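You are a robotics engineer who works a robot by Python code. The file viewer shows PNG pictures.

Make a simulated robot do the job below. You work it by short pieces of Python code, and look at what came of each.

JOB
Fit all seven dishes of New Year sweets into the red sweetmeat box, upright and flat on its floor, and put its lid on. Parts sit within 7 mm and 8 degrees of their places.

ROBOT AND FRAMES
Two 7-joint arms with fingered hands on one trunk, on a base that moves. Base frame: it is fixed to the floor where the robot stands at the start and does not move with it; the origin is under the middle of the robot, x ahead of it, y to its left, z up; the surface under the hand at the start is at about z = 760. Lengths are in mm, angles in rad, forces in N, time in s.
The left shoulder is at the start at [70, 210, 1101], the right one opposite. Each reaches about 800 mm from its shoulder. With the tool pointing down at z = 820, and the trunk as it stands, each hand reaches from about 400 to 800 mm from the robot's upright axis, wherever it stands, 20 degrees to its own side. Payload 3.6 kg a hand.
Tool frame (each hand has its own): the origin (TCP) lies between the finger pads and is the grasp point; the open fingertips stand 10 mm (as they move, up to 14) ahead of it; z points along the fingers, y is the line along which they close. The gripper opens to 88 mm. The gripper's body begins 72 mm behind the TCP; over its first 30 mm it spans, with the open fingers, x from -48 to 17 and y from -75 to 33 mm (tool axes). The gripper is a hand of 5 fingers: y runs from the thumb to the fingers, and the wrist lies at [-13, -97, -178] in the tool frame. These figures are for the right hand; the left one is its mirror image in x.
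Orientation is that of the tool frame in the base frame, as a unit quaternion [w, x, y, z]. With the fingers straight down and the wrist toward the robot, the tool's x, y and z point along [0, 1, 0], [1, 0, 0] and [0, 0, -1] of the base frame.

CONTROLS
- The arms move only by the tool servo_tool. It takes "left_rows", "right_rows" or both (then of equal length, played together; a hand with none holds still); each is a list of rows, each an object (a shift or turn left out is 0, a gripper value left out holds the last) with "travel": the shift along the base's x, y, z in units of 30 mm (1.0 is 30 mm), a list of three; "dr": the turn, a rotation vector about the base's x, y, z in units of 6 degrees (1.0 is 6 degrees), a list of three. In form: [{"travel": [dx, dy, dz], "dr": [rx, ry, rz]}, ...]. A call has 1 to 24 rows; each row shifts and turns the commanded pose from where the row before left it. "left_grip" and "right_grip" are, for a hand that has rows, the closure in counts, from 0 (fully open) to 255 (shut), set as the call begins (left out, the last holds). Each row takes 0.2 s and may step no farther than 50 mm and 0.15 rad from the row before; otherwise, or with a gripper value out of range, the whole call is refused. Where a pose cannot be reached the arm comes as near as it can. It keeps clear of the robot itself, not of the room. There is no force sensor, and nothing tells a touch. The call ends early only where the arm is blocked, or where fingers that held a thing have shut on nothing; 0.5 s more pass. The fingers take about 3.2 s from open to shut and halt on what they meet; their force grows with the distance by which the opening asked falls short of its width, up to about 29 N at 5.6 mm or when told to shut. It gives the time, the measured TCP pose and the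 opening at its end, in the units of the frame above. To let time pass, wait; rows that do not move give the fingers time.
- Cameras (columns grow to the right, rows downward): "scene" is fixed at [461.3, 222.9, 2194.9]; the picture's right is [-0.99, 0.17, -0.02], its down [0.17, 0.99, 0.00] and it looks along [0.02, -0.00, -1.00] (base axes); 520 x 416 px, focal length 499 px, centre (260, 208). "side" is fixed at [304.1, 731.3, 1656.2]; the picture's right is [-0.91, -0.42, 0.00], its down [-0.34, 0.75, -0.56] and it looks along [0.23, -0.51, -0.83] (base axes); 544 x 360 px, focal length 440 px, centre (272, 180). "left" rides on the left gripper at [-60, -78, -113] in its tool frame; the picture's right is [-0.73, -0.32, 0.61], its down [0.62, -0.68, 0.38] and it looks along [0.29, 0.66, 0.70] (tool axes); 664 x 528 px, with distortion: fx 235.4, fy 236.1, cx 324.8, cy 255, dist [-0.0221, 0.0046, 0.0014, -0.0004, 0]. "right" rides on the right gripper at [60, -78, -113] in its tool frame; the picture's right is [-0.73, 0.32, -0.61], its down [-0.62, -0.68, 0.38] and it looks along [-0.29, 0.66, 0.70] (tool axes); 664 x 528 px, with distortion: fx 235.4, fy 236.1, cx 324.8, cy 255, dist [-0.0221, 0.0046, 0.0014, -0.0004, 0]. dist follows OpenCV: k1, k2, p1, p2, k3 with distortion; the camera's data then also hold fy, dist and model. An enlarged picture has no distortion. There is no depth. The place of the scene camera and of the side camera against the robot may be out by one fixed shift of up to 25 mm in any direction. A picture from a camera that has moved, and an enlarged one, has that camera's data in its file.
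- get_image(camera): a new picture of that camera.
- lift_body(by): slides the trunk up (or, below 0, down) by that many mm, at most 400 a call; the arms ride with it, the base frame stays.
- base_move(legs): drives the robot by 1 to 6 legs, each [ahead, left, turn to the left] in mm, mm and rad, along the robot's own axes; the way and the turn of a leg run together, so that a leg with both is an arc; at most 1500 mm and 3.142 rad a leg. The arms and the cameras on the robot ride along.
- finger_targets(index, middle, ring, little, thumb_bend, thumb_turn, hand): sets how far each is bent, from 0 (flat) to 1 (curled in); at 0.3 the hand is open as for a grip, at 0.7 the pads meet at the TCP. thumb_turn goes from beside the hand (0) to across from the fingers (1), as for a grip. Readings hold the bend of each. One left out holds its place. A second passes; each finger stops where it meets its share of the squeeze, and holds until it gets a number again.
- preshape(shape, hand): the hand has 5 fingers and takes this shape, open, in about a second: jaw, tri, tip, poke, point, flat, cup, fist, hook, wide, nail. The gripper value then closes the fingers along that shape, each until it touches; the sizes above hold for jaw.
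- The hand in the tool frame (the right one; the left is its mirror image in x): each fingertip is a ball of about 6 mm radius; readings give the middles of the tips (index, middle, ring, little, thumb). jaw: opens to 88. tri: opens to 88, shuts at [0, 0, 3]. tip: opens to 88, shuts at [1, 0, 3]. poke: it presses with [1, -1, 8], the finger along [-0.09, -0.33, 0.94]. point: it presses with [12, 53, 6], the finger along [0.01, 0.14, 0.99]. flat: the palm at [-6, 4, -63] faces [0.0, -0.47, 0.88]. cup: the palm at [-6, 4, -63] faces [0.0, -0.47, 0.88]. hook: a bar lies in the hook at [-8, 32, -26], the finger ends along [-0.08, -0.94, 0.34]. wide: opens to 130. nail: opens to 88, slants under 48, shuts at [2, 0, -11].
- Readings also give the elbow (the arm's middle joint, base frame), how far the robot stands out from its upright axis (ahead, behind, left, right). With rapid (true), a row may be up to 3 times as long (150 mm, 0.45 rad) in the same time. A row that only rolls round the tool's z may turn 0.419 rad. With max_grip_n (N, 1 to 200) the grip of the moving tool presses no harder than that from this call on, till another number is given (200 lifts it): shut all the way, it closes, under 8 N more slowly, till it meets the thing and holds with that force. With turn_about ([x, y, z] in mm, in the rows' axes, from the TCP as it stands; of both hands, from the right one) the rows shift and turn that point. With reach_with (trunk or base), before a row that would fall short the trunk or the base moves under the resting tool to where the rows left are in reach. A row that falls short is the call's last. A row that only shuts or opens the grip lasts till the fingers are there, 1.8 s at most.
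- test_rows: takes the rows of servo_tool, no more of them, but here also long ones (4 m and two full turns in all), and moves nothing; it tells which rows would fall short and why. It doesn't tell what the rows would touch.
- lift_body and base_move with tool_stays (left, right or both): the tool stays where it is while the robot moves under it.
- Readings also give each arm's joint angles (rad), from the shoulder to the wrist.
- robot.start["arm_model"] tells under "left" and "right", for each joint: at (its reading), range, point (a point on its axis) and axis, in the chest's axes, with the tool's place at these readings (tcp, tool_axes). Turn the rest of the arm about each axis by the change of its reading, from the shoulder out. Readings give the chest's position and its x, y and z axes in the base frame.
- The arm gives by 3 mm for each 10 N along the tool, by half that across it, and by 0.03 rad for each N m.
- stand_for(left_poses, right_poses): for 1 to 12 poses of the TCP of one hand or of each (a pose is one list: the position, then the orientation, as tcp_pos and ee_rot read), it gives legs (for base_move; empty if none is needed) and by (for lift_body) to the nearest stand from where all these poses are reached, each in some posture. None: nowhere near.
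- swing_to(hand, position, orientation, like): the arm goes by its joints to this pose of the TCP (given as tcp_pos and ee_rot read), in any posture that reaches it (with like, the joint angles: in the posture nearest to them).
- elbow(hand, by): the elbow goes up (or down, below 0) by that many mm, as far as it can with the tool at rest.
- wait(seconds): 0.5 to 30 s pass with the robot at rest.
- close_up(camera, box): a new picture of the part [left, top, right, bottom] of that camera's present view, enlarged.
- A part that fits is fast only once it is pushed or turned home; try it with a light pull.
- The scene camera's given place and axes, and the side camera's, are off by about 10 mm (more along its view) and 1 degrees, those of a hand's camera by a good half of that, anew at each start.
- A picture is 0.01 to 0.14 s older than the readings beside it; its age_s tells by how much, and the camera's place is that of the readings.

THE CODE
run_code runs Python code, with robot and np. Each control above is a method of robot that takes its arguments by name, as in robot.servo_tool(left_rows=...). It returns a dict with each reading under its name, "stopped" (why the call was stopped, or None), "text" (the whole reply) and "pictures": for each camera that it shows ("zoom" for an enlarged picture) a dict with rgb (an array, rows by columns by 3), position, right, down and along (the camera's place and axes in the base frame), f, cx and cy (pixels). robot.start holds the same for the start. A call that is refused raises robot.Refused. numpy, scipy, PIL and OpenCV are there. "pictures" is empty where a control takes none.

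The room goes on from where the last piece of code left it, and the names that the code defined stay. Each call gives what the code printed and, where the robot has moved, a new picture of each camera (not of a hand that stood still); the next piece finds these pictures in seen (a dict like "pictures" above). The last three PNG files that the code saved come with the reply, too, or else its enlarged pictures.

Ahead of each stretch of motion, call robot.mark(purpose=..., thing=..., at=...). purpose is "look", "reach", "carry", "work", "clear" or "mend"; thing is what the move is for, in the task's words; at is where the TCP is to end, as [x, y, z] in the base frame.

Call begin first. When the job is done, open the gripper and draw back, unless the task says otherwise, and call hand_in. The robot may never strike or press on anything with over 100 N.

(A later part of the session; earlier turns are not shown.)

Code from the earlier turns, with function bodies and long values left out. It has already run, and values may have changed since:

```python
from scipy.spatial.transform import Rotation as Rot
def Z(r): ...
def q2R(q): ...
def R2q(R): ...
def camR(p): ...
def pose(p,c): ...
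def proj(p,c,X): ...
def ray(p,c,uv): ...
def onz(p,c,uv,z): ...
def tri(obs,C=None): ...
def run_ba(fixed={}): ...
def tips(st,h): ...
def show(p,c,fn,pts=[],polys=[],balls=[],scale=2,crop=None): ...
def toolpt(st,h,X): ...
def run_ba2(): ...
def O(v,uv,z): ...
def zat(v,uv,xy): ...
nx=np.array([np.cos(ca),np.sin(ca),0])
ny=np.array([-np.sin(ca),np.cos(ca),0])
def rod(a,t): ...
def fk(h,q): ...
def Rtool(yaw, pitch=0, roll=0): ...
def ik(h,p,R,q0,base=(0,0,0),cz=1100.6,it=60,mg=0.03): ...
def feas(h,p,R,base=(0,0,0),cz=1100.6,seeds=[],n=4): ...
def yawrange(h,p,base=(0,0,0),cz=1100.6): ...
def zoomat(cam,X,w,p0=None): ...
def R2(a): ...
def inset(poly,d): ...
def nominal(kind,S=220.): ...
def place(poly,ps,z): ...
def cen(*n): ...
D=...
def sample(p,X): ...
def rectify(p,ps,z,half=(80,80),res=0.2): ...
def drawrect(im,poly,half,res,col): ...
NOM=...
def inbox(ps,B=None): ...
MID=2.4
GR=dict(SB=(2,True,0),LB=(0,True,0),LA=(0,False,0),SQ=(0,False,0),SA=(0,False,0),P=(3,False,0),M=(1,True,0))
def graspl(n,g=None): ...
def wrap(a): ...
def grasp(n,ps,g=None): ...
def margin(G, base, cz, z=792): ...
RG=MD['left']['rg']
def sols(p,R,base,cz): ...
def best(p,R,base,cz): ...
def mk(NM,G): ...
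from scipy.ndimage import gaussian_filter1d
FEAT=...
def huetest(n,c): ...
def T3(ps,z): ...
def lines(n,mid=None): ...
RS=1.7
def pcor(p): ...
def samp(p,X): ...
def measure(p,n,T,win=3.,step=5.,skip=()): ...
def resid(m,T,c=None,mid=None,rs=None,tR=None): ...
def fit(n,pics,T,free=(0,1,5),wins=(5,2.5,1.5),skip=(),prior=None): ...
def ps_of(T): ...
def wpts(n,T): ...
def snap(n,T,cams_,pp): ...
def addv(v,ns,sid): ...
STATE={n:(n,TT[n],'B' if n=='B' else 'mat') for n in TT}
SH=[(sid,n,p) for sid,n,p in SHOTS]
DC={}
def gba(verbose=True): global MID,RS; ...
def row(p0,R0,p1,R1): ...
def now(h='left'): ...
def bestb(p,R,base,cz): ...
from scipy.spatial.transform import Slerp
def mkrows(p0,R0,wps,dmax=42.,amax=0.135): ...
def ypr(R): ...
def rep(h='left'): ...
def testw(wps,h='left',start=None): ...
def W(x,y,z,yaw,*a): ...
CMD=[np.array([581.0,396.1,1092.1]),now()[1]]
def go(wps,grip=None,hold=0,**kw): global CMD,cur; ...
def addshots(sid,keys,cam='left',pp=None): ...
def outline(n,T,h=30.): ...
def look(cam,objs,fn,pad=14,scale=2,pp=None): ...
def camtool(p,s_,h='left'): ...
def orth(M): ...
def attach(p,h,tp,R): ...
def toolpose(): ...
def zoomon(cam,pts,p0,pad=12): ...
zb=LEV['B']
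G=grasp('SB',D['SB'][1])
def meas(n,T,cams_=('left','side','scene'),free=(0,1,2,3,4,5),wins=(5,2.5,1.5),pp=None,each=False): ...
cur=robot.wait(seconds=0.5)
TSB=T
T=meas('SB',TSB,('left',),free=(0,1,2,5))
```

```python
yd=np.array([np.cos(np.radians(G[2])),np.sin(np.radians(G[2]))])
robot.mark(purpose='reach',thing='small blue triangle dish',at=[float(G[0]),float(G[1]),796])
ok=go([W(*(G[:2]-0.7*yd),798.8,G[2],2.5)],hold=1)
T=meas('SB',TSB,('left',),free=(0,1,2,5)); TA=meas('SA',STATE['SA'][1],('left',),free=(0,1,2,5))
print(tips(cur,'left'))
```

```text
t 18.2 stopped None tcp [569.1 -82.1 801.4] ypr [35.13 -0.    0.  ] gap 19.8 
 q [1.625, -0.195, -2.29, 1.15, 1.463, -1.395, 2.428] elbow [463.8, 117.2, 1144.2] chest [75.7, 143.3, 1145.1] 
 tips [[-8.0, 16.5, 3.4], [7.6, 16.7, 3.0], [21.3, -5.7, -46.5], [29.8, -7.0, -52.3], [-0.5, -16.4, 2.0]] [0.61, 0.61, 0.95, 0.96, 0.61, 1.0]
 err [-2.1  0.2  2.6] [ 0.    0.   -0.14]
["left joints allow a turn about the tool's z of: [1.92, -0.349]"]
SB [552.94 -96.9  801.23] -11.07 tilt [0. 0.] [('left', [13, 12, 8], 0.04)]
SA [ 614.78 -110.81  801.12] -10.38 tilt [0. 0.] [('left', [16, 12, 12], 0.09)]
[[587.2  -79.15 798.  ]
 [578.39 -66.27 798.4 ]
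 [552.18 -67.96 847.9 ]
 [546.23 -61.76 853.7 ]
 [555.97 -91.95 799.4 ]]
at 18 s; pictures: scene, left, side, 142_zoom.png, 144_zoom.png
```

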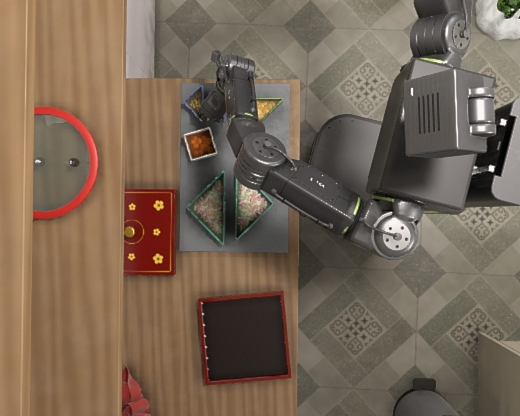

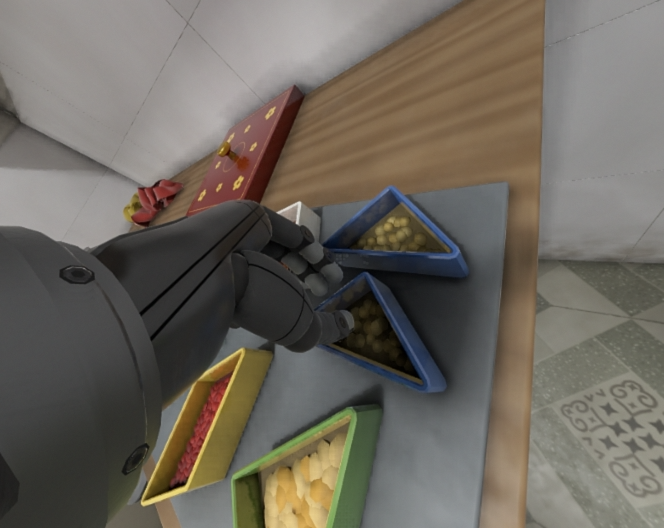

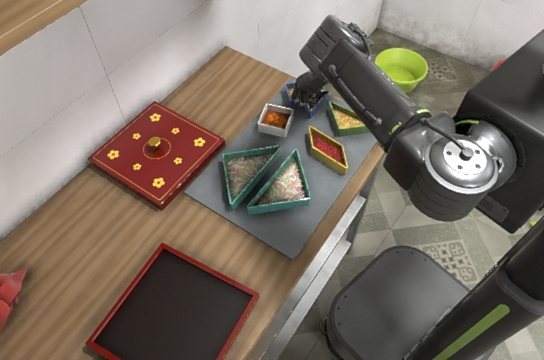

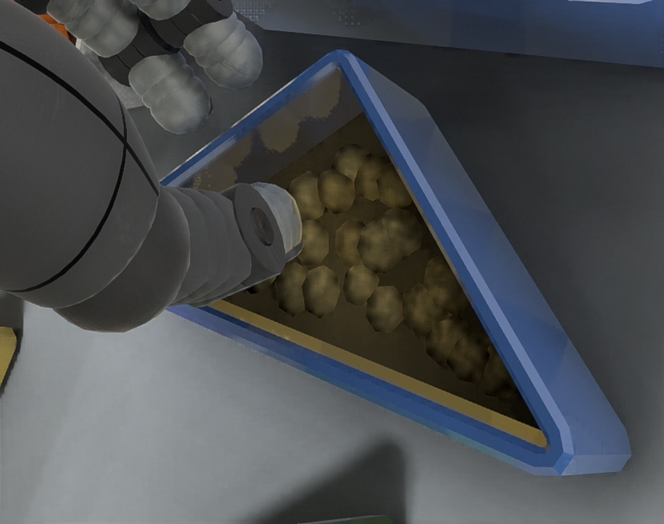

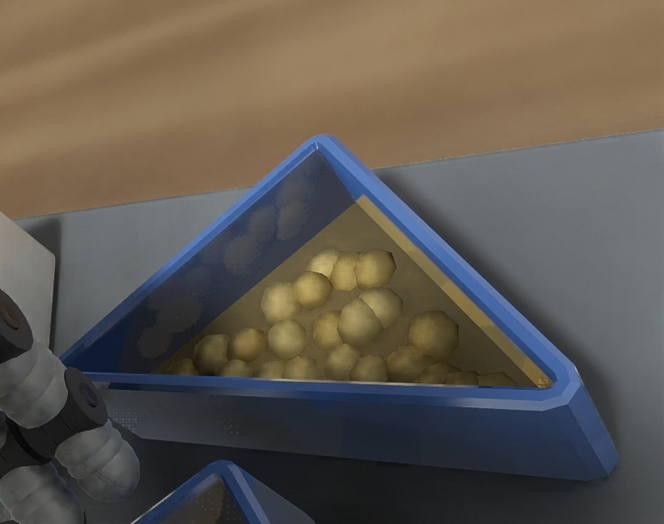

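```python
def inhand(T): p,R=now(); return R.T@(T[0]-p),R.T@T[1]
def fromhand(H): p,R=now(); return p+R@H[0],R@H[1]
g=grasp('SB',ps_of(T)); print(g,(g[:2]-now()[0][:2])@yd)
ok=go([(CMD[0]+[0,0,-5.2],CMD[1],2.7)],hold=1)
T=meas('SB',TSB,('left',),free=(0,1,2,5))
if ok and cur['left_fingertips'][4][1]<-14:
    go([],grip=255,hold=1)
    T=meas('SB',T,('left',)); print(inhand(T)[0])
    _=look('left',[('SB',T)],'a.png',30,pp=robot.get_image(camera='left')['pictures'])
```

```text
[569.77 -79.55  33.93] 2.022043554672407
t 18.9 stopped None tcp [571.  -82.2 794.1] ypr [35.13 -0.    0.  ] gap 19.8 
 q [1.588, -0.185, -2.262, 1.133, 1.419, -1.412, 2.423] elbow [463.6, 120.6, 1130.7] chest [74.8, 142.3, 1146.1] 
 tips [[-8.0, 16.5, 3.4], [7.6, 16.7, 3.0], [21.3, -5.7, -46.5], [29.8, -7.0, -52.3], [-0.5, -16.4, 2.0]] [0.61, 0.61, 0.95, 0.96, 0.61, 1.0]
 err [-0.2  0.1  0.5] [ 0.    0.   -0.14]
["left joints allow a turn about the tool's z of: [1.92, -0.349]"]
SB [554.23 -97.6  800.53] -11.11 tilt [0. 0.] [('left', [12, 12, 7], 0.01)]
t 20.7 stopped None tcp [570.7 -82.3 793.8] ypr [35.13 -0.    0.  ] gap 0.0 
 q [1.588, -0.185, -2.264, 1.133, 1.419, -1.41, 2.424] elbow [463.6, 120.6, 1130.7] chest [74.7, 142.2, 1146.1] 
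 tips [[-7.7, 4.8, 3.9], [7.1, 4.2, 2.7], [20.5, -6.3, -51.1], [29.9, -6.8, -55.8], [-1.2, -5.3, 2.5]] [0.7, 0.71, 0.98, 0.99, 0.69, 1.0]
 err [-0.5  0.   0.2] [ 0.    0.   -0.14]
["left joints allow a turn about the tool's z of: [1.92, -0.349]"]
SB [ 554.75 -100.19  803.39] -6.02 tilt [2.95 3.73] [('left', [17, 12, 4], 0.05)]
[ -5.45 -23.34  -9.59]
at 21 s; pictures: scene, left, side, a.png
```

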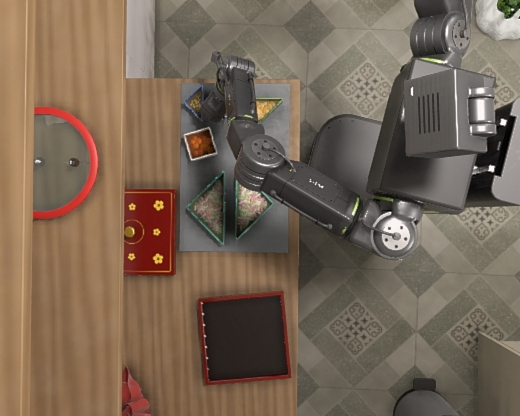

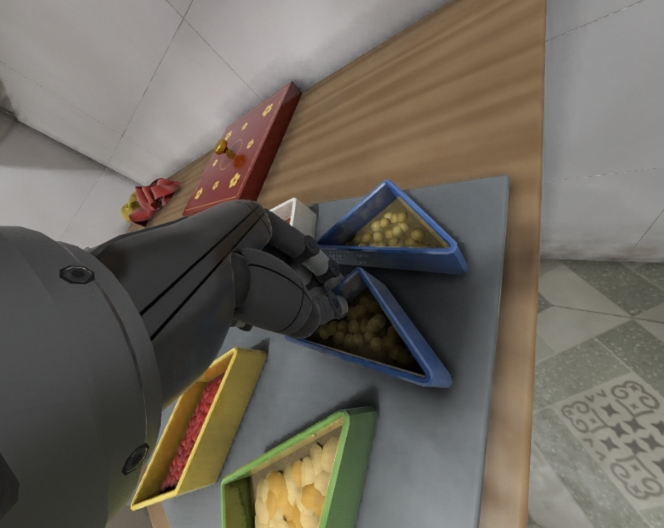

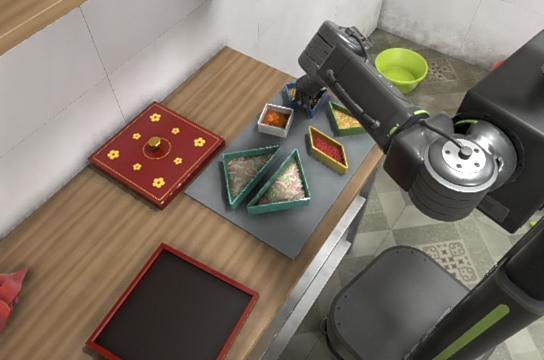

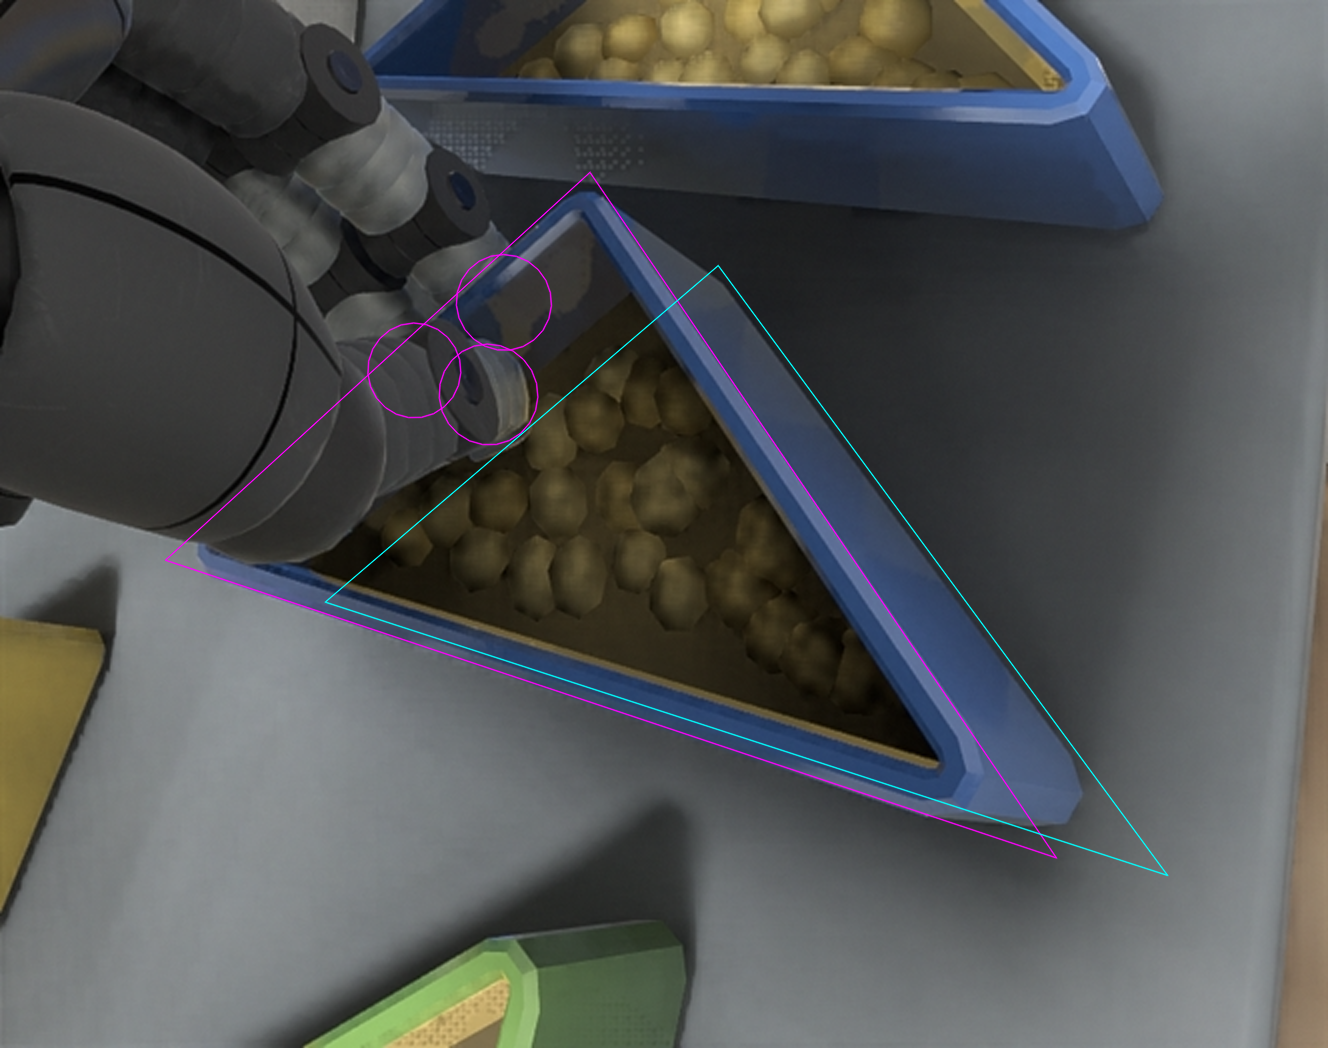

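```python
HH=inhand(T)
SHIFT=dict(SB=(2.3,0.5),LB=(1.2,-0.8),LA=(0.8,-1.2),SQ=(3.3,0.2),SA=(2.6,-0.5),P=(0.3,-2.8),M=(0.8,-0.8))
def target(n,off=(0,0),dz=0):
    ps=inbox([NOM[n][0]+SHIFT[n][0]+off[0],NOM[n][1]+SHIFT[n][1]+off[1],NOM[n][2]]); return T3(ps,ZRB+dz)
ZRB=zb+16
def toolfor(T,H,*a): R=T[1]@H[1].T; return (T[0]-R@H[0],R)+a
def hdesc(H): return H[0],ypr(Rtool(0)@H[1]@Rtool(0))
robot.mark(purpose='carry',thing='small blue triangle dish',at=toolfor(target('SB'),HH)[0].round().tolist())
ok=go([(CMD[0]+[0,0,12],CMD[1],6),(CMD[0]+[0,0,52],CMD[1],20)])
T=meas('SB',fromhand(HH),('left',)); H2=inhand(T); print(hdesc(HH),hdesc(H2))
w=toolfor(target('SB',(-3,-3),40),H2); print(w[0],ypr(w[1]),testw([w,toolfor(target('SB'),H2)]))
```

```text
t 22.2 stopped None tcp [570.4 -83.5 846. ] ypr [35.13 -0.    0.  ] gap 0.0 
 q [1.752, -0.182, -2.283, 1.234, 1.55, -1.41, 2.417] elbow [460.5, 121.9, 1181.3] chest [74.8, 142.2, 1146.1] 
 tips [[-7.7, 4.8, 3.9], [7.1, 4.2, 2.7], [20.8, -5.1, -54.4], [31.0, -4.8, -58.3], [0.1, -5.9, 1.9]] [0.7, 0.71, 1.0, 1.0, 0.69, 1.0]
 err [-0.8 -1.2  0.4] [ 0.    0.   -0.14]
["left joints allow a turn about the tool's z of: [1.745, -0.349]"]
SB [ 554.47 -101.32  855.7 ] -5.83 tilt [3.18 5.29] [('left', [17, 12, 4], 0.1)]
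(array([ -5.45, -23.34,  -9.59]), array([-41.23,  -2.55,  -4.03])) (array([ -5.41, -23.28,  -9.7 ]), array([-41.09,  -2.63,  -5.6 ]))
[666.23 630.2  835.74] [-52.97   5.66   2.51] left hand would fall short: row 1, 2 (row 1: joint 3, 5 at its end (1 is at the shoulder); short by 8.0 mm and 0.017 rad; another posture of the arm reaches the last pose; with reach_with the robot looks for a place from which the rows are in reach)
at 22 s; pictures: scene, left, side, 157_zoom.png
```

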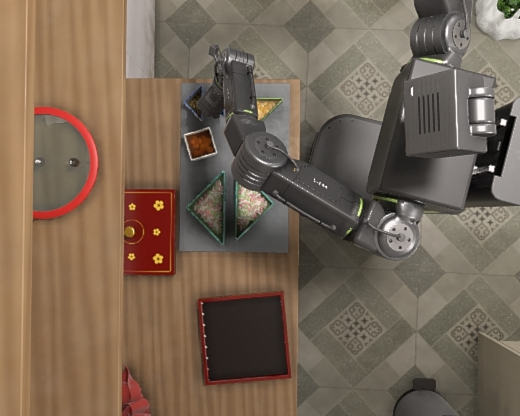

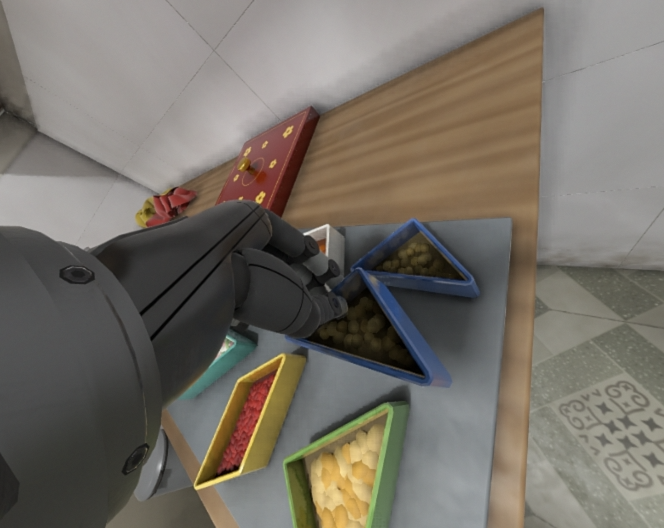

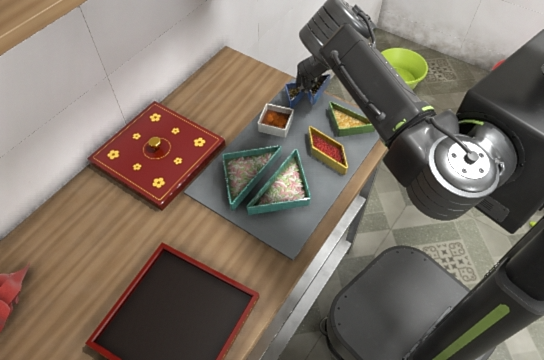

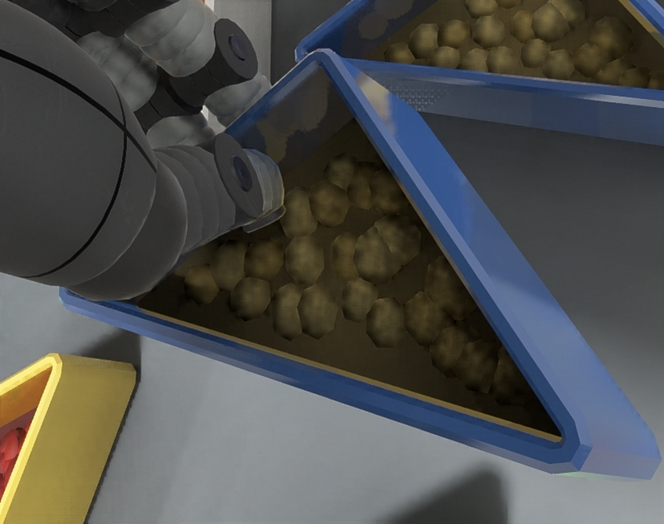

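```python
HH=H2; w=toolfor(target('SB',(-3,-3),32),HH); w2=toolfor(target('SB'),HH)
base=(75,143,-0.412)
print(best(w2[0],w2[1],base,1146),bestb(w2[0],w2[1],base,1146))
GL=grasp('LB',D['LB'][1]); back=[(w2[0]+[0,0,40],w2[1]),W(*GL[:2],830,GL[2]),W(*GL[:2],795,GL[2])]
for via in ([W(620,280,845,-45)],[W(620,280,845,-25)],[W(640,450,840,0)],[W(650,550,835,-15)],[W(660,280,845,-10)],[W(680,350,845,-40)],[W(560,280,845,-10)],[W(580,450,845,-50)]):
    print(via[0][0],ypr(via[0][1])[0].round(),testw(via+[w,w2]+back)[:150])
```

```text
(10, array([ 0.83,  1.32, -1.67,  0.41, -0.04,  1.22,  1.21]), array([ 405.68,  542.98, 1074.36]), np.float64(597.4018375323219)) (9, array([ 0.52,  1.3 , -0.96,  0.41,  2.67, -1.24, -1.85]), array([ 398.,  545., 1064.]), 597)
[620. 280. 845.] -45.0 left hand would fall short: row 2, 3, 4 (row 2: joint 3, 5 at its end (1 is at the shoulder); short by 13.0 mm and 0.017 rad; another posture of the a
[620. 280. 845.] -25.0 left hand would fall short: row 2, 3, 4 (row 2: joint 3, 5 at its end (1 is at the shoulder); short by 12.0 mm and 0.017 rad; another posture of the a
[640. 450. 840.] 0.0 left hand would fall short: row 2, 3, 4 (row 2: joint 3, 5 at its end (1 is at the shoulder); short by 10.0 mm and 0.052 rad; another posture of the a
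[650. 550. 835.] -15.0 left hand would fall short: row 2, 3, 4 (row 2: joint 3, 5 at its end (1 is at the shoulder); short by 9.0 mm and 0.07 rad; another posture of the arm
[660. 280. 845.] -10.0 left hand would fall short: row 2, 3, 4 (row 2: joint 3, 5 at its end (1 is at the shoulder); short by 12.0 mm and 0.017 rad; another posture of the a
[680. 350. 845.] -40.0 left hand would fall short: row 2, 3, 4 (row 2: joint 3, 5 at its end (1 is at the shoulder); short by 19.0 mm and 0.017 rad; another posture of the a
[560. 280. 845.] -10.0 left hand would fall short: row 2, 3, 4 (row 2: joint 3, 5 at its end (1 is at the shoulder); short by 11.0 mm and 0.017 rad; another posture of the a
[580. 450. 845.] -50.0 left hand would fall short: row 2, 3, 4 (row 2: joint 3, 5 at its end (1 is at the shoulder); short by 11.0 mm and 0.0 rad; another posture of the arm
at 22 s; pictures: scene, side
```

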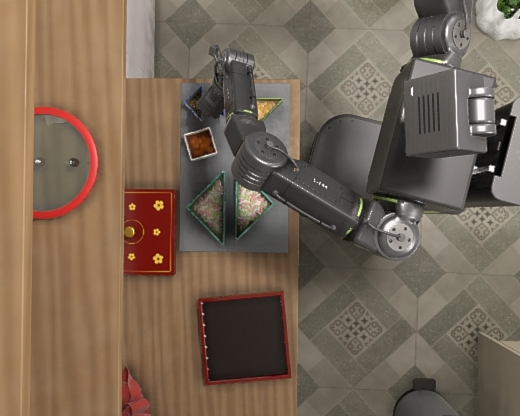

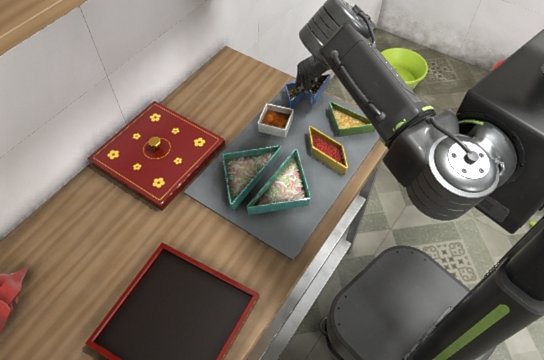

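```python
def simbase(wps,nb,ncz):
    # targets as they would lie relative to the robot standing at nb with the chest at ncz
    cp=np.array(cur['chest position']); hd=np.arctan2(cur['chest axes'][0][1],cur['chest axes'][0][0]); Rd=rod([0,0,1],hd-nb[2])
    return [(cp+Rd@(w[0]-[nb[0],nb[1],ncz]),Rd@w[1]) for w in wps]
def bestc(p,R,base,cz):
    Q,el,d=sols(p,R,base,cz)
    if Q is None: return -99,None,None,d
    m=np.minimum(Q-RG[:,0],RG[:,1]-Q).min(1); m[el[:,2]<900]=-1.5; m[(Q[:,2]>0.8)&(Q[:,0]>0.6)]=-1.5; i=np.argmax(m); return int(np.degrees(m[i])),Q[i],el[i].round(),int(d)
po=mk(NOM,GR); del po['SB_pick'],po['SB_put']; print(list(po))
def seq(n,z=840): a=po[n+'_pick'];b=po[n+'_put']; return [W(*a[:2],z,a[2]),W(*a[:2],795,a[2]),W(*a[:2],z,a[2]),W(*b[:2],z,b[2]),W(*b[:2],797,b[2]),W(*b[:2],z,b[2])]
for u,v,hd in [(50,200,-23.6),(50,240,-23.6),(20,240,-23.6),(55,200,-10),(20,220,-10),(20,260,-10),(0,260,-10),(0,300,-10)]:
    b=nx*u+ny*v; nb=(b[0],b[1],np.radians(hd))
    for c in (1146,1200,1250):
        r=bestc(w2[0],w2[1],nb,c)
        print(u,v,hd,c,r[0],int(r[3]),[bestc(np.r_[G_[:2],800],Rtool(G_[2]),nb,c)[0] for G_ in po.values()],testw(simbase([w,w2,w]+seq('LB')+seq('LA')+seq('SQ'),nb,c))[22:110])
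```

```text
['LB_pick', 'LB_put', 'LA_pick', 'LA_put', 'SQ_pick', 'SQ_put', 'SA_pick', 'SA_put', 'P_pick', 'P_put', 'M_pick', 'M_put', 'lid']
50 200 -23.6 1146 28 561 [10, 36, 15, -1, 12, 10, 17, 19, 31, 14, 23, 17, 43] hort: row 2, 13, 14, 15, 16, 19 (row 2: joint 3, 5 at its end (1 is at the shoulder); sh
50 200 -23.6 1200 26 580 [12, 60, 17, 1, 14, 16, 17, 24, 38, 21, 24, 21, 33] hort: row 1, 2, 3, 13, 15, 16 (row 1: joint 3, 5 at its end (1 is at the shoulder); shor
50 200 -23.6 1250 -99 603 [14, 67, 19, 5, 15, 22, 12, 29, 46, 26, 26, 26, -99] hort: row 1, 2, 3, 4 (row 1: the arm can't take that pose from this posture; short by 15
50 240 -23.6 1146 29 531 [10, 36, 13, -2, 13, 7, 11, 18, 36, 8, 24, 17, 41] hort: row 13, 14, 15, 16, 19 (row 13: joint 3, 6 at its end (1 is at the shoulder); shor
50 240 -23.6 1200 37 551 [11, 53, 14, 0, 14, 13, 6, 24, 42, 15, 25, 21, 30] hort: row 1, 2, 3, 13, 15, 16 (row 1: joint 3, 5 at its end (1 is at the shoulder); shor
50 240 -23.6 1250 34 575 [13, 61, 17, 5, 16, 25, -99, 29, 46, 24, 26, 26, -99] hort: row 1, 2, 3, 4, 5, 6, 7, 8, 10, 11, 12, 13, 14, 15, 16, 17, 18, 19, 20, 21 (row 1:
20 240 -23.6 1146 35 549 [13, 52, 17, -2, 15, 8, 6, 21, 42, 11, 27, 18, 11] hort: row 13, 14, 15, 16 (row 13: joint 3, 6 at its end (1 is at the shoulder); short by
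20 240 -23.6 1200 33 569 [15, 58, 19, 2, 16, 15, -99, 26, 46, 18, 27, 23, -99] 
20 240 -23.6 1250 27 591 [16, 63, 21, 6, 16, 27, -99, 30, 47, 27, 29, 28, -99] hort: row 1 (row 1: joint 3 at its end (1 is at the shoulder); short by 133.0 mm and 0.3
55 200 -10 1146 28 569 [15, 49, 19, 0, 11, 18, -1, 26, 41, 15, 22, 21, -99] hort: row 15 (row 15: joint 3, 6 at its end (1 is at the shoulder); short by 5.0 mm and 
55 200 -10 1200 25 588 [16, 55, 20, 3, 11, 24, -99, 32, 43, 22, 23, 27, -99] 
55 200 -10 1250 -99 610 [18, 59, 22, 6, 11, 28, -99, 41, 43, 30, 24, 32, -99] hort: row 2 (row 2: the arm is stretched; short by 10.0 mm and 0.0 rad; another posture 
20 220 -10 1146 28 577 [18, 47, 22, 2, 9, 16, -99, 28, 41, 16, 21, 24, -99] 
20 220 -10 1200 21 597 [19, 53, 23, 5, 8, 22, -99, 35, 40, 23, 22, 30, -99] 
20 220 -10 1250 -99 618 [21, 57, 26, 8, 2, 27, -99, 43, 38, 32, 20, 35, -99] hort: row 2, 17 (row 2: the arm is stretched; short by 24.0 mm and 0.0 rad; another post
20 260 -10 1146 37 551 [17, 45, 20, 2, 2, 13, -99, 23, 35, 11, 15, 24, -99] 
20 260 -10 1200 36 571 [19, 51, 22, 4, -4, 17, -99, 30, 34, 19, 14, 29, -99] hort: row 17 (row 17: the arm would meet the robot's body; short by 37.0 mm and 0.0 rad;
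20 260 -10 1250 25 594 [20, 54, 25, 7, -99, 21, -99, 38, 31, 27, 12, 39, -99] hort: row 16, 17, 18 (row 16: the arm would meet the robot's body; short by 21.0 mm and 
0 260 -10 1146 35 565 [20, 46, 23, 3, -1, 14, -99, 27, 34, 14, 15, 26, -99] hort: row 17 (row 17: joint 2 at its end (1 is at the shoulder); short by 23.0 mm and 0.
0 260 -10 1200 32 585 [20, 50, 24, 4, -99, 19, -99, 33, 32, 22, 13, 32, -99] hort: row 16, 17, 18 (row 16: joint 2 at its end (1 is at the shoulder); short by 11.0 m
0 260 -10 1250 -99 607 [23, 55, 26, 7, -99, 22, -99, 41, 28, 30, 11, 41, -99] hort: row 2, 16, 17, 18 (row 2: the arm is stretched; short by 5.0 mm and 0.0 rad; anoth
0 300 -10 1146 41 542 [19, 43, 22, 4, -99, 9, -99, 22, 27, 11, 6, 20, -99] hort: row 16, 17, 18 (row 16: joint 2, 6 at its end (1 is at the shoulder); short by 43.
0 300 -10 1200 42 562 [20, 46, 23, 4, -99, 14, -99, 29, 24, 18, 4, 27, -99] hort: row 1, 16, 17, 18, 19 (row 1: joint 3 at its end (1 is at the shoulder); short by 
0 300 -10 1250 34 585 [22, 52, 26, 6, -99, 18, -99, 37, 20, 27, 1, 35, -99] hort: row 16, 17, 18, 19 (row 16: the arm would meet the robot's body; short by 91.0 mm
at 22 s; pictures: scene, side
```

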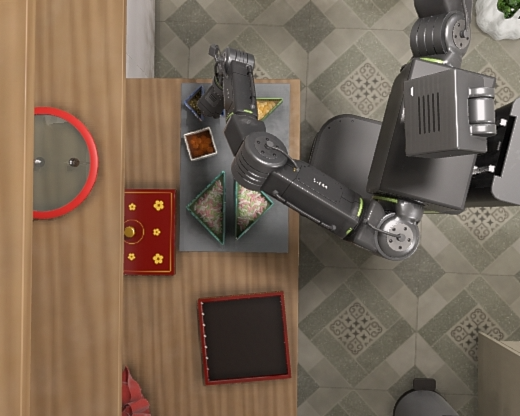

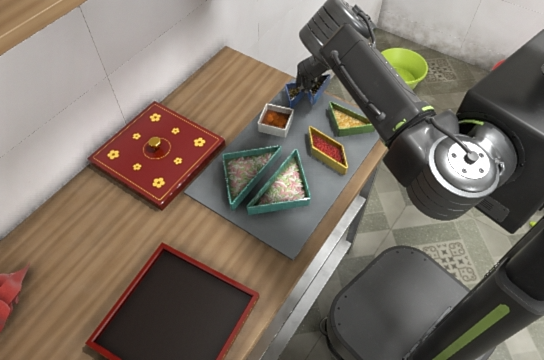

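```python
cp=np.array(cur['chest position']); print(cp@nx,cp@ny)
for u,v,hd in [(50.3,153,-23.6),(50,185,-23.6),(55,170,-15),(55,185,-17),(60,185,-14),(60,170,-10)]:
    b=nx*u+ny*v; nb=(b[0],b[1],np.radians(hd))
    for c in (1060,1100,1146):
        r=bestc(w2[0],w2[1],nb,c)
        print(u,v,hd,c,r[0],int(r[3]),[bestc(np.r_[G_[:2],800],Rtool(G_[2]),nb,c)[0] for G_ in po.values()],testw(simbase([w,w2,w]+seq('LB'),nb,c))[22:130])
    print('      hi',[[bestc(np.r_[G_[:2],800],Rtool(G_[2]),nb,c)[0] for G_ in po.values()] for c in (1230,1300)])
```

```text
50.304393441596545 152.595373456973
50.3 153 -23.6 1060 13 577 [5, 26, 12, -19, 13, 5, 20, 11, 20, 10, 17, 10, 37] 
50.3 153 -23.6 1100 14 585 [8, 30, 15, -12, 12, 9, 19, 16, 23, 13, 20, 14, 40] hort: row 2 (row 2: joint 5 at its end (1 is at the shoulder); short by 9.0 mm and 0.0 rad; another posture 
50.3 153 -23.6 1146 10 597 [12, 37, 17, 1, 12, 14, 20, 20, 27, 17, 22, 17, 45] hort: row 1, 2, 3 (row 1: joint 3, 5 at its end (1 is at the shoulder); short by 13.0 mm and 0.035 rad; anot
      hi [[16, 66, 21, 6, 13, 23, 22, 28, 39, 25, 24, 25, 16], [24, 49, 26, 13, 16, 43, 19, 45, 51, 31, 29, 41, -99]]
50 185 -23.6 1060 14 551 [7, 25, 13, -16, 13, 2, 18, 11, 23, 8, 22, 10, 36] 
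50 185 -23.6 1100 20 559 [9, 29, 13, -10, 12, 6, 19, 16, 26, 12, 23, 13, 39] 
50 185 -23.6 1146 24 572 [10, 36, 15, -1, 13, 11, 18, 19, 30, 16, 22, 18, 42] hort: row 2 (row 2: joint 3, 5 at its end (1 is at the shoulder); short by 23.0 mm and 0.0 rad; another post
      hi [[13, 65, 19, 5, 14, 21, 18, 28, 41, 25, 24, 25, 17], [23, 58, 24, 11, 17, 38, 6, 34, 50, 31, 29, 32, -99]]
55 170 -15 1060 19 564 [12, 40, 16, -6, 16, 5, 13, 16, 28, 11, 26, 12, 38] 
55 170 -15 1100 21 573 [13, 47, 17, -3, 14, 10, 14, 20, 31, 14, 25, 15, 38] 
55 170 -15 1146 20 585 [13, 53, 18, 0, 14, 15, 13, 23, 35, 19, 25, 21, 28] 
      hi [[17, 62, 22, 5, 16, 33, 8, 32, 46, 26, 27, 27, -99], [23, 51, 26, 11, 17, 38, -99, 54, 48, 41, 31, 57, -99]]
55 185 -17 1060 21 551 [11, 37, 15, -8, 15, 4, 13, 14, 28, 8, 26, 12, 37] 
55 185 -17 1100 25 559 [12, 47, 15, -4, 14, 7, 13, 17, 30, 11, 26, 16, 40] 
55 185 -17 1146 25 572 [13, 52, 16, 0, 14, 12, 13, 23, 35, 16, 24, 18, 34] 
      hi [[15, 62, 20, 4, 15, 31, 8, 30, 46, 25, 26, 27, -99], [22, 56, 24, 10, 17, 36, -99, 47, 48, 41, 30, 51, -99]]
60 185 -14 1060 22 551 [13, 38, 16, -6, 16, 4, 10, 15, 29, 8, 25, 13, 37] 
60 185 -14 1100 25 559 [13, 45, 16, -3, 14, 9, 10, 18, 32, 11, 24, 17, 39] 
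60 185 -14 1146 26 572 [13, 50, 17, 0, 15, 14, 10, 24, 36, 16, 24, 19, 29] 
      hi [[16, 60, 20, 5, 15, 29, 2, 31, 45, 26, 26, 28, -99], [22, 56, 25, 11, 15, 35, -99, 51, 47, 41, 29, 57, -99]]
60 170 -10 1060 20 567 [15, 40, 18, -4, 14, 7, 9, 19, 31, 11, 25, 15, 34] 
60 170 -10 1100 21 575 [15, 45, 18, -2, 15, 12, 8, 23, 34, 14, 25, 18, 27] 
60 170 -10 1146 20 588 [15, 50, 19, 0, 13, 19, 7, 27, 38, 19, 24, 23, -99] 
      hi [[17, 59, 22, 5, 14, 30, 0, 42, 43, 28, 26, 30, -99], [23, 48, 27, 10, 15, 36, -99, 55, 45, 43, 29, 61, -99]]
at 22 s; pictures: scene, side
```

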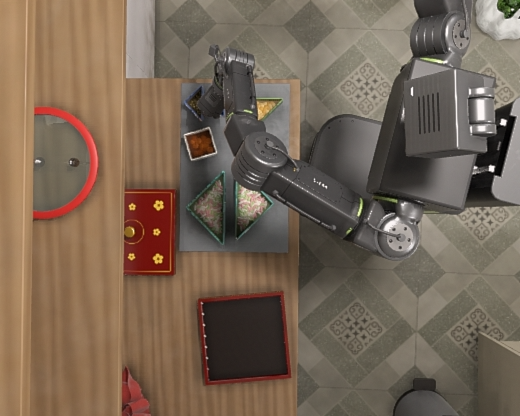

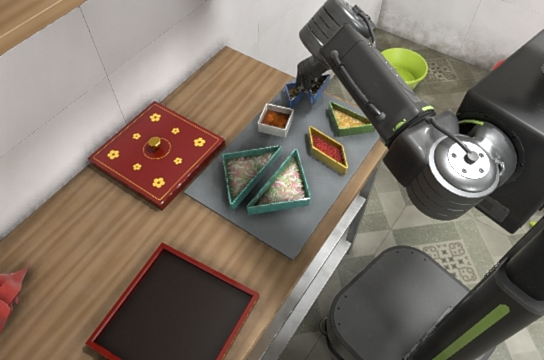

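```python
def chest(): 
    return np.array(cur['chest position']),np.arctan2(cur['chest axes'][0][1],cur['chest axes'][0][0])
def goto_base(u,v,hd):
    global cur,CMD
    cp,h0=chest(); b=nx*u+ny*v; th=np.radians(hd)-h0
    al=R2(-np.degrees(h0+th/2))@(b[:2]-cp[:2])
    cur=robot.base_move(legs=[[float(al[0]),float(al[1]),float(th)]]); CMD=list(now()); rep(); print(cur['robot x, y, heading'])
robot.mark(purpose='carry',thing='small blue triangle dish',at=w2[0].round().tolist())
goto_base(55,177,-17)
tx=testw([w,w2]); print(tx)
if 'every' in tx and not cur['stopped']:
    mid_=((CMD[0]*0.25+w[0]*0.75)*[1,1,0]+[0,0,848],Slerp([0,1],Rot.from_matrix([CMD[1],w[1]]))(0.75).as_matrix())
    ok=go([mid_,w+(32,)],hold=1)
    T=meas('SB',fromhand(HH),('left',)); H2=inhand(T); print(hdesc(HH),hdesc(H2))
    T2=meas('SB',T,('side','scene')); T3_=meas('SB',T); TB=meas('B',STATE['B'][1],('left',),free=(0,1,2,5))
    print(target('SB',(-3,-3),32)[0])
```

```text
t 23.9 stopped None tcp [600.4  -2.8 846.5] ypr [41.69 -0.    0.  ] gap 0.0 
 q [1.752, -0.182, -2.281, 1.232, 1.552, -1.412, 2.416] elbow [472.3, 189.0, 1180.6] chest [84.4, 166.2, 1144.8] 
 tips [[-6.8, 5.3, 3.1], [8.2, 3.5, 2.5], [21.5, -3.2, -55.0], [31.2, -4.4, -61.0], [0.1, -5.9, 1.9]] [0.7, 0.71, 1.0, 1.0, 0.69, 1.0]
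[81.3, 167.9, -0.299]
every row is in reach
t 28.3 stopped None tcp [668.4 634.7 825. ] ypr [-52.85   5.52   2.38] gap 0.0 
 q [1.393, 1.431, -2.014, 0.901, 2.838, -0.972, -1.735] elbow [361.7, 618.7, 1121.7] chest [83.9, 168.8, 1145.7] 
 tips [[-6.8, 4.6, 3.5], [8.2, 3.5, 2.5], [21.5, -3.2, -55.0], [31.2, -4.4, -61.0], [1.0, -6.1, 1.6]] [0.71, 0.71, 1.0, 1.0, 0.69, 1.0]
 err [ 2.17  4.5  -2.74] [0.04 0.19 0.11]
["left joints allow a turn about the tool's z of: [0.349, -0.524]"]
SB [650.09 651.27 831.71] -95.1 tilt [-2.38  0.3 ] [('left', [16, 12, 4], 0.02)]
(array([ -5.41, -23.28,  -9.7 ]), array([-41.09,  -2.63,  -5.6 ])) (array([ -4.21, -23.51,  -9.19]), array([-42.48,  -2.38,  -3.08]))
SB [650.09 652.09 830.35] -94.72 tilt [-0.38  1.95] [('side', [0, 7, 4], 0.13), ('scene', [6, 12, 4], 0.09)]
SB [649.7  651.57 831.35] -94.75 tilt [1.68 3.2 ] [('left', [17, 12, 4], 0.09), ('side', [0, 7, 4], 0.17), ('scene', [6, 12, 4], 0.17)]
B [587.28 559.82 786.93] -4.07 tilt [0. 0.] [('left', [0, 12, 16, 12], 0.09)]
[647.06 645.93 834.85]
at 28 s; pictures: scene, right, left, side, 225_zoom.png, 226_zoom.png, 227_zoom.png
```

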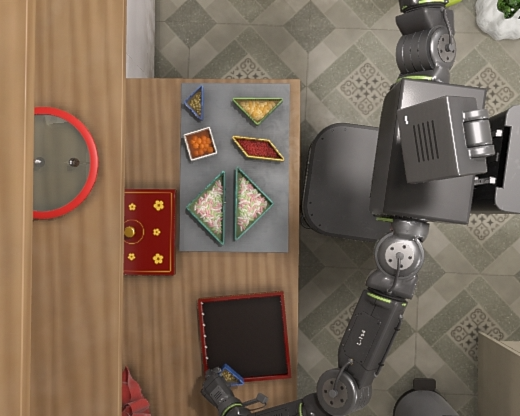

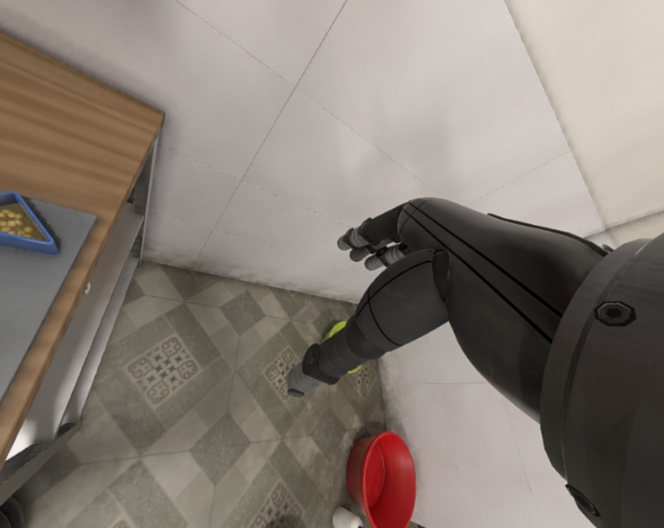

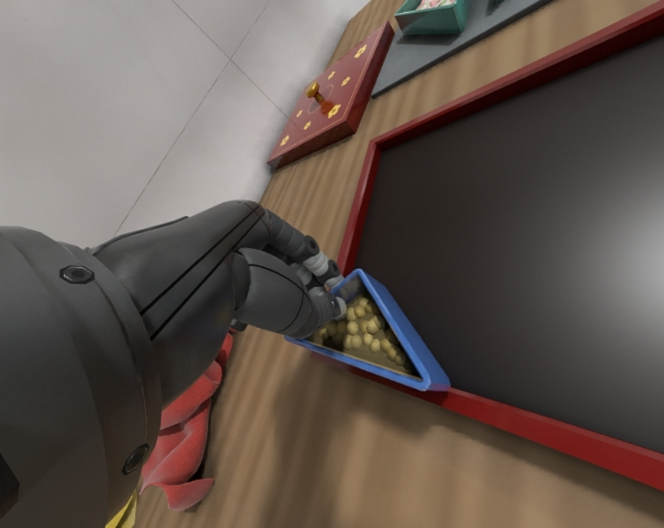

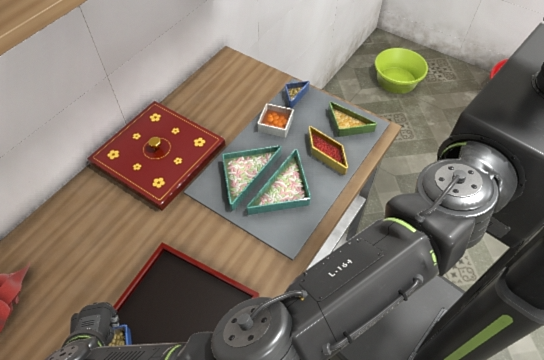

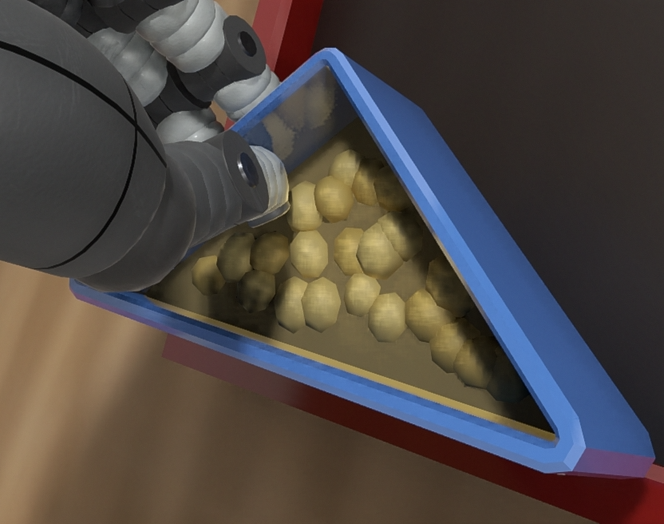

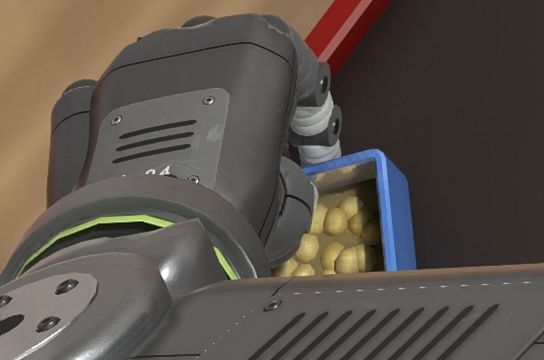

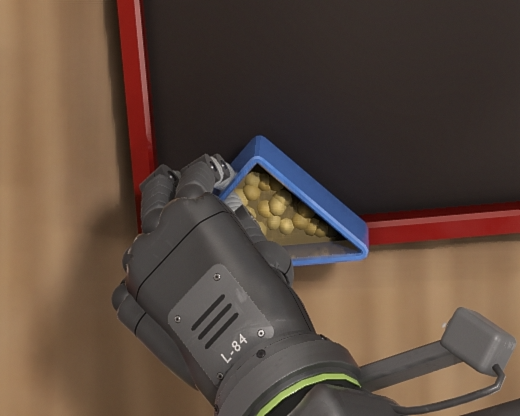

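```python
HD=30.
_lines=lines
def lines(n,mid=None):
    A,B=_lines(n,mid)
    if n in('B','LID'): return A,B
    k=len(A); nm=nominal(D[n][0]); o=np.c_[inset(nm,0.7),np.full(k,-HD)]; c=inset(nm,3.85)
    return np.r_[A,o,np.c_[c,np.full(k,4.)]],np.r_[B,np.roll(o,-1,0),np.c_[c,np.full(k,-HD-4)]]
from functools import lru_cache
_l2=lines; _LC={}
def lines(n,mid=None):
    k=(n,mid or MID,HD)
    if k not in _LC: _LC[k]=_l2(n,mid)
    return _LC[k]
def measure(p,n,T,win=3.,step=5.,skip=()):
    A,B=lines(n); t,Rc=pose(p,pcor(p)); out=[]; box=n in('B','LID'); K=4 if box else len(A)//3
    Aw=A@T[1].T+T[0]; Bw=B@T[1].T+T[0]; up=T[1][:,2]
    N=np.cross(Bw[:K]-Aw[:K],up); N/=np.linalg.norm(N,axis=1)[:,None]; vis=np.sum(N*(t-Aw[:K]),1)/abs((t-T[0])@up)
    for i in range(len(A)):
        if i in skip: continue
        ty,j0=divmod(i,K); ridge=(p['cam']=='scene') and not box and ty==0
        if ty==1 and vis[j0]<0.15: continue
        if ty==2 and (vis[j0]*vis[j0-1]>0 or max(vis[j0],vis[j0-1])<0.15): continue
        a=Aw[i]; b=Bw[i]; L=np.linalg.norm(b-a); e=(b-a)/L
        s=np.arange(8,L-7,step*(2 if L>150 else 1)) if ty<2 else np.arange(11,L-6,3.); X=a+s[:,None]*e
        ok=(X-t)@Rc[:,2]>20
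        if not ok.any(): continue
        X=X[ok]; w=np.cross(e,X[0]-t); w/=np.linalg.norm(w)
        ref=N[j0] if (box or ridge or ty==1) else (up if ty==0 else N[j0]+N[j0-1]); sg=1 if w@ref>0 else -1; w*=sg
        r0=0 if (box or ridge or ty==1) else (RS if ty==0 else 3.05); o=np.arange(-win-3,win+3.01,0.1)+r0
        G=X[:,None,None,:]+np.linspace(-2,2,5)[None,:,None,None]*e+o[None,None,:,None]*w
        col=samp(p,G).mean(1); f=col@FEAT[n]; g=gaussian_filter1d(f,2.5,axis=1,order=1)*10
        sc=(np.sqrt(np.clip(np.roll(g,16,1),0,None)*np.clip(-np.roll(g,-16,1),0,None)) if ridge else -g)
        for k in range(len(X)):
            if np.isnan(f[k]).any(): continue
            hv=huetest(n,col[k]); hv=hv if ridge else np.roll(hv,9)
            ss=np.where(hv,sc[k],0)[30:-30]; j=np.argmax(ss)
            if ss[j]<7 or j in(0,len(ss)-1): continue
            uv=proj(p,pcor(p),X[k]+o[30+j]*w)[0]; out.append([i,uv[0],uv[1],sg,r0/RS])
    out=np.array(out).reshape(-1,5)
    d=(ray(p,pcor(p),out[:,1:3])[1]@Rc) if len(out) else np.zeros((0,3))
    return dict(p=p,n=n,i=out[:,0].astype(int),uv=out[:,1:3],sg=out[:,3],r=out[:,4],d=d)
def byline(m,T):
    e=resid(m,T); return {int(i):(int((m['i']==i).sum()),round(float(np.median(e[m['i']==i])),2)) for i in np.unique(m['i'])}
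for sid,k,p in SH:
    if k!='B' and (sid in('l2','l1') or p['cam']=='side'):
        p2=dict(p); p2['dc']=DC.get(sid,0); print(sid,k,byline(measure(p2,k,STATE[k][1],2.),STATE[k][1]))
Ta=meas('SB',T,('left',),wins=(2.5,1.5,1.2)); Tb=meas('SB',T,('side','scene'),wins=(2.5,1.5,1.2)); T=meas('SB',Ta,wins=(2,1.5,1.2))
_=look('left',[('SB',T),('B',TB)],'a.png',30)
```

```text
None LA {0: (20, -0.0), 1: (27, -0.0), 2: (27, -0.2), 3: (12, -0.1), 7: (6, -0.65)}
None LB {0: (20, -0.1), 1: (27, 0.1), 2: (27, -0.0), 4: (14, -0.05), 7: (3, -0.8), 8: (7, -0.1)}
l1 LA {0: (20, -0.1), 1: (27, -0.0), 2: (27, -0.0), 3: (19, 0.0), 6: (7, -0.6), 7: (6, -0.8)}
l1 LB {0: (20, 0.1), 1: (27, -0.0), 2: (27, -0.0), 4: (14, -0.1), 7: (6, -1.85), 8: (7, -0.3)}
None M {0: (26, -0.1), 1: (18, -0.0), 2: (18, -0.0), 4: (13, 0.1), 5: (19, -0.0), 6: (7, -1.3)}
None SA {0: (17, 0.1), 1: (12, -0.05), 2: (12, 0.15), 3: (16, -0.0), 5: (8, 0.1), 7: (4, -0.95), 8: (2, -1.6)}
l1 SA {0: (17, -0.0), 1: (12, -0.0), 2: (12, 0.05), 3: (16, 0.0), 5: (11, 0.1), 7: (2, -0.8)}
None SB {0: (17, -0.0), 1: (12, -0.0), 2: (12, -0.1), 3: (19, -0.1), 5: (8, 0.1), 7: (5, -1.0), 8: (5, -0.0)}
l1 SB {0: (11, -0.2), 1: (9, -0.0), 2: (12, -0.2), 3: (12, -0.1), 5: (7, 0.1), 8: (6, -0.0)}
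None SQ {0: (12, -0.0), 1: (12, -0.0), 2: (3, 0.1), 3: (9, 0.1), 4: (13, 0.1), 7: (5, 0.1), 9: (7, -0.0)}
l1 SQ {0: (12, -0.0), 1: (12, -0.0), 2: (12, 0.1), 3: (12, -0.0), 7: (6, -0.15), 11: (7, -0.2)}
None P {0: (12, -0.0), 1: (18, -0.0), 2: (12, 0.15), 3: (18, 0.1), 6: (6, 0.2), 7: (18, 0.1), 8: (7, -0.9), 10: (2, -1.15)}
l1 P {1: (4, -0.1), 2: (12, -0.0), 3: (1, -0.0), 6: (12, 0.2), 7: (3, 0.1), 10: (1, -1.3)}
l2 SA {0: (17, 0.1), 1: (12, -0.1), 2: (12, -0.0), 3: (8, 0.0), 6: (1, -1.2), 7: (7, -0.8)}
l2 SB {0: (17, -0.0), 1: (12, 0.1), 2: (5, -0.3), 4: (13, -0.0), 7: (7, -0.9), 8: (4, -0.1)}
l2 M {0: (10, -0.2), 1: (18, -0.0), 2: (4, -0.1), 3: (5, -0.0), 7: (5, -0.7)}
l2 P {0: (12, 0.1), 1: (18, 0.1), 2: (12, -0.1), 3: (18, -0.0), 5: (19, -0.0), 10: (7, -0.7)}
SB [650.53 651.33 830.99] -95.05 tilt [-3.08  0.81] [('left', [17, 12, 4, 0, 13, 0, 0, 2, 8], 0.09)]
SB [650.54 652.48 829.25] -95.44 tilt [-3.63  2.32] [('side', [0, 6, 4, 0, 5, 0, 0, 0, 7], 0.15), ('scene', [6, 12, 4, 0, 13, 3, 0, 8], 0.1)]
SB [650.51 651.45 831.21] -95.08 tilt [-2.8   0.86] [('left', [17, 12, 4, 0, 13, 0, 0, 2, 7], 0.11), ('side', [0, 7, 3, 0, 5, 0, 0, 0, 7], 0.21), ('scene', [6, 12, 4, 0, 13, 3, 0, 8], 0.19)]
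at 28 s; pictures: a.png
```

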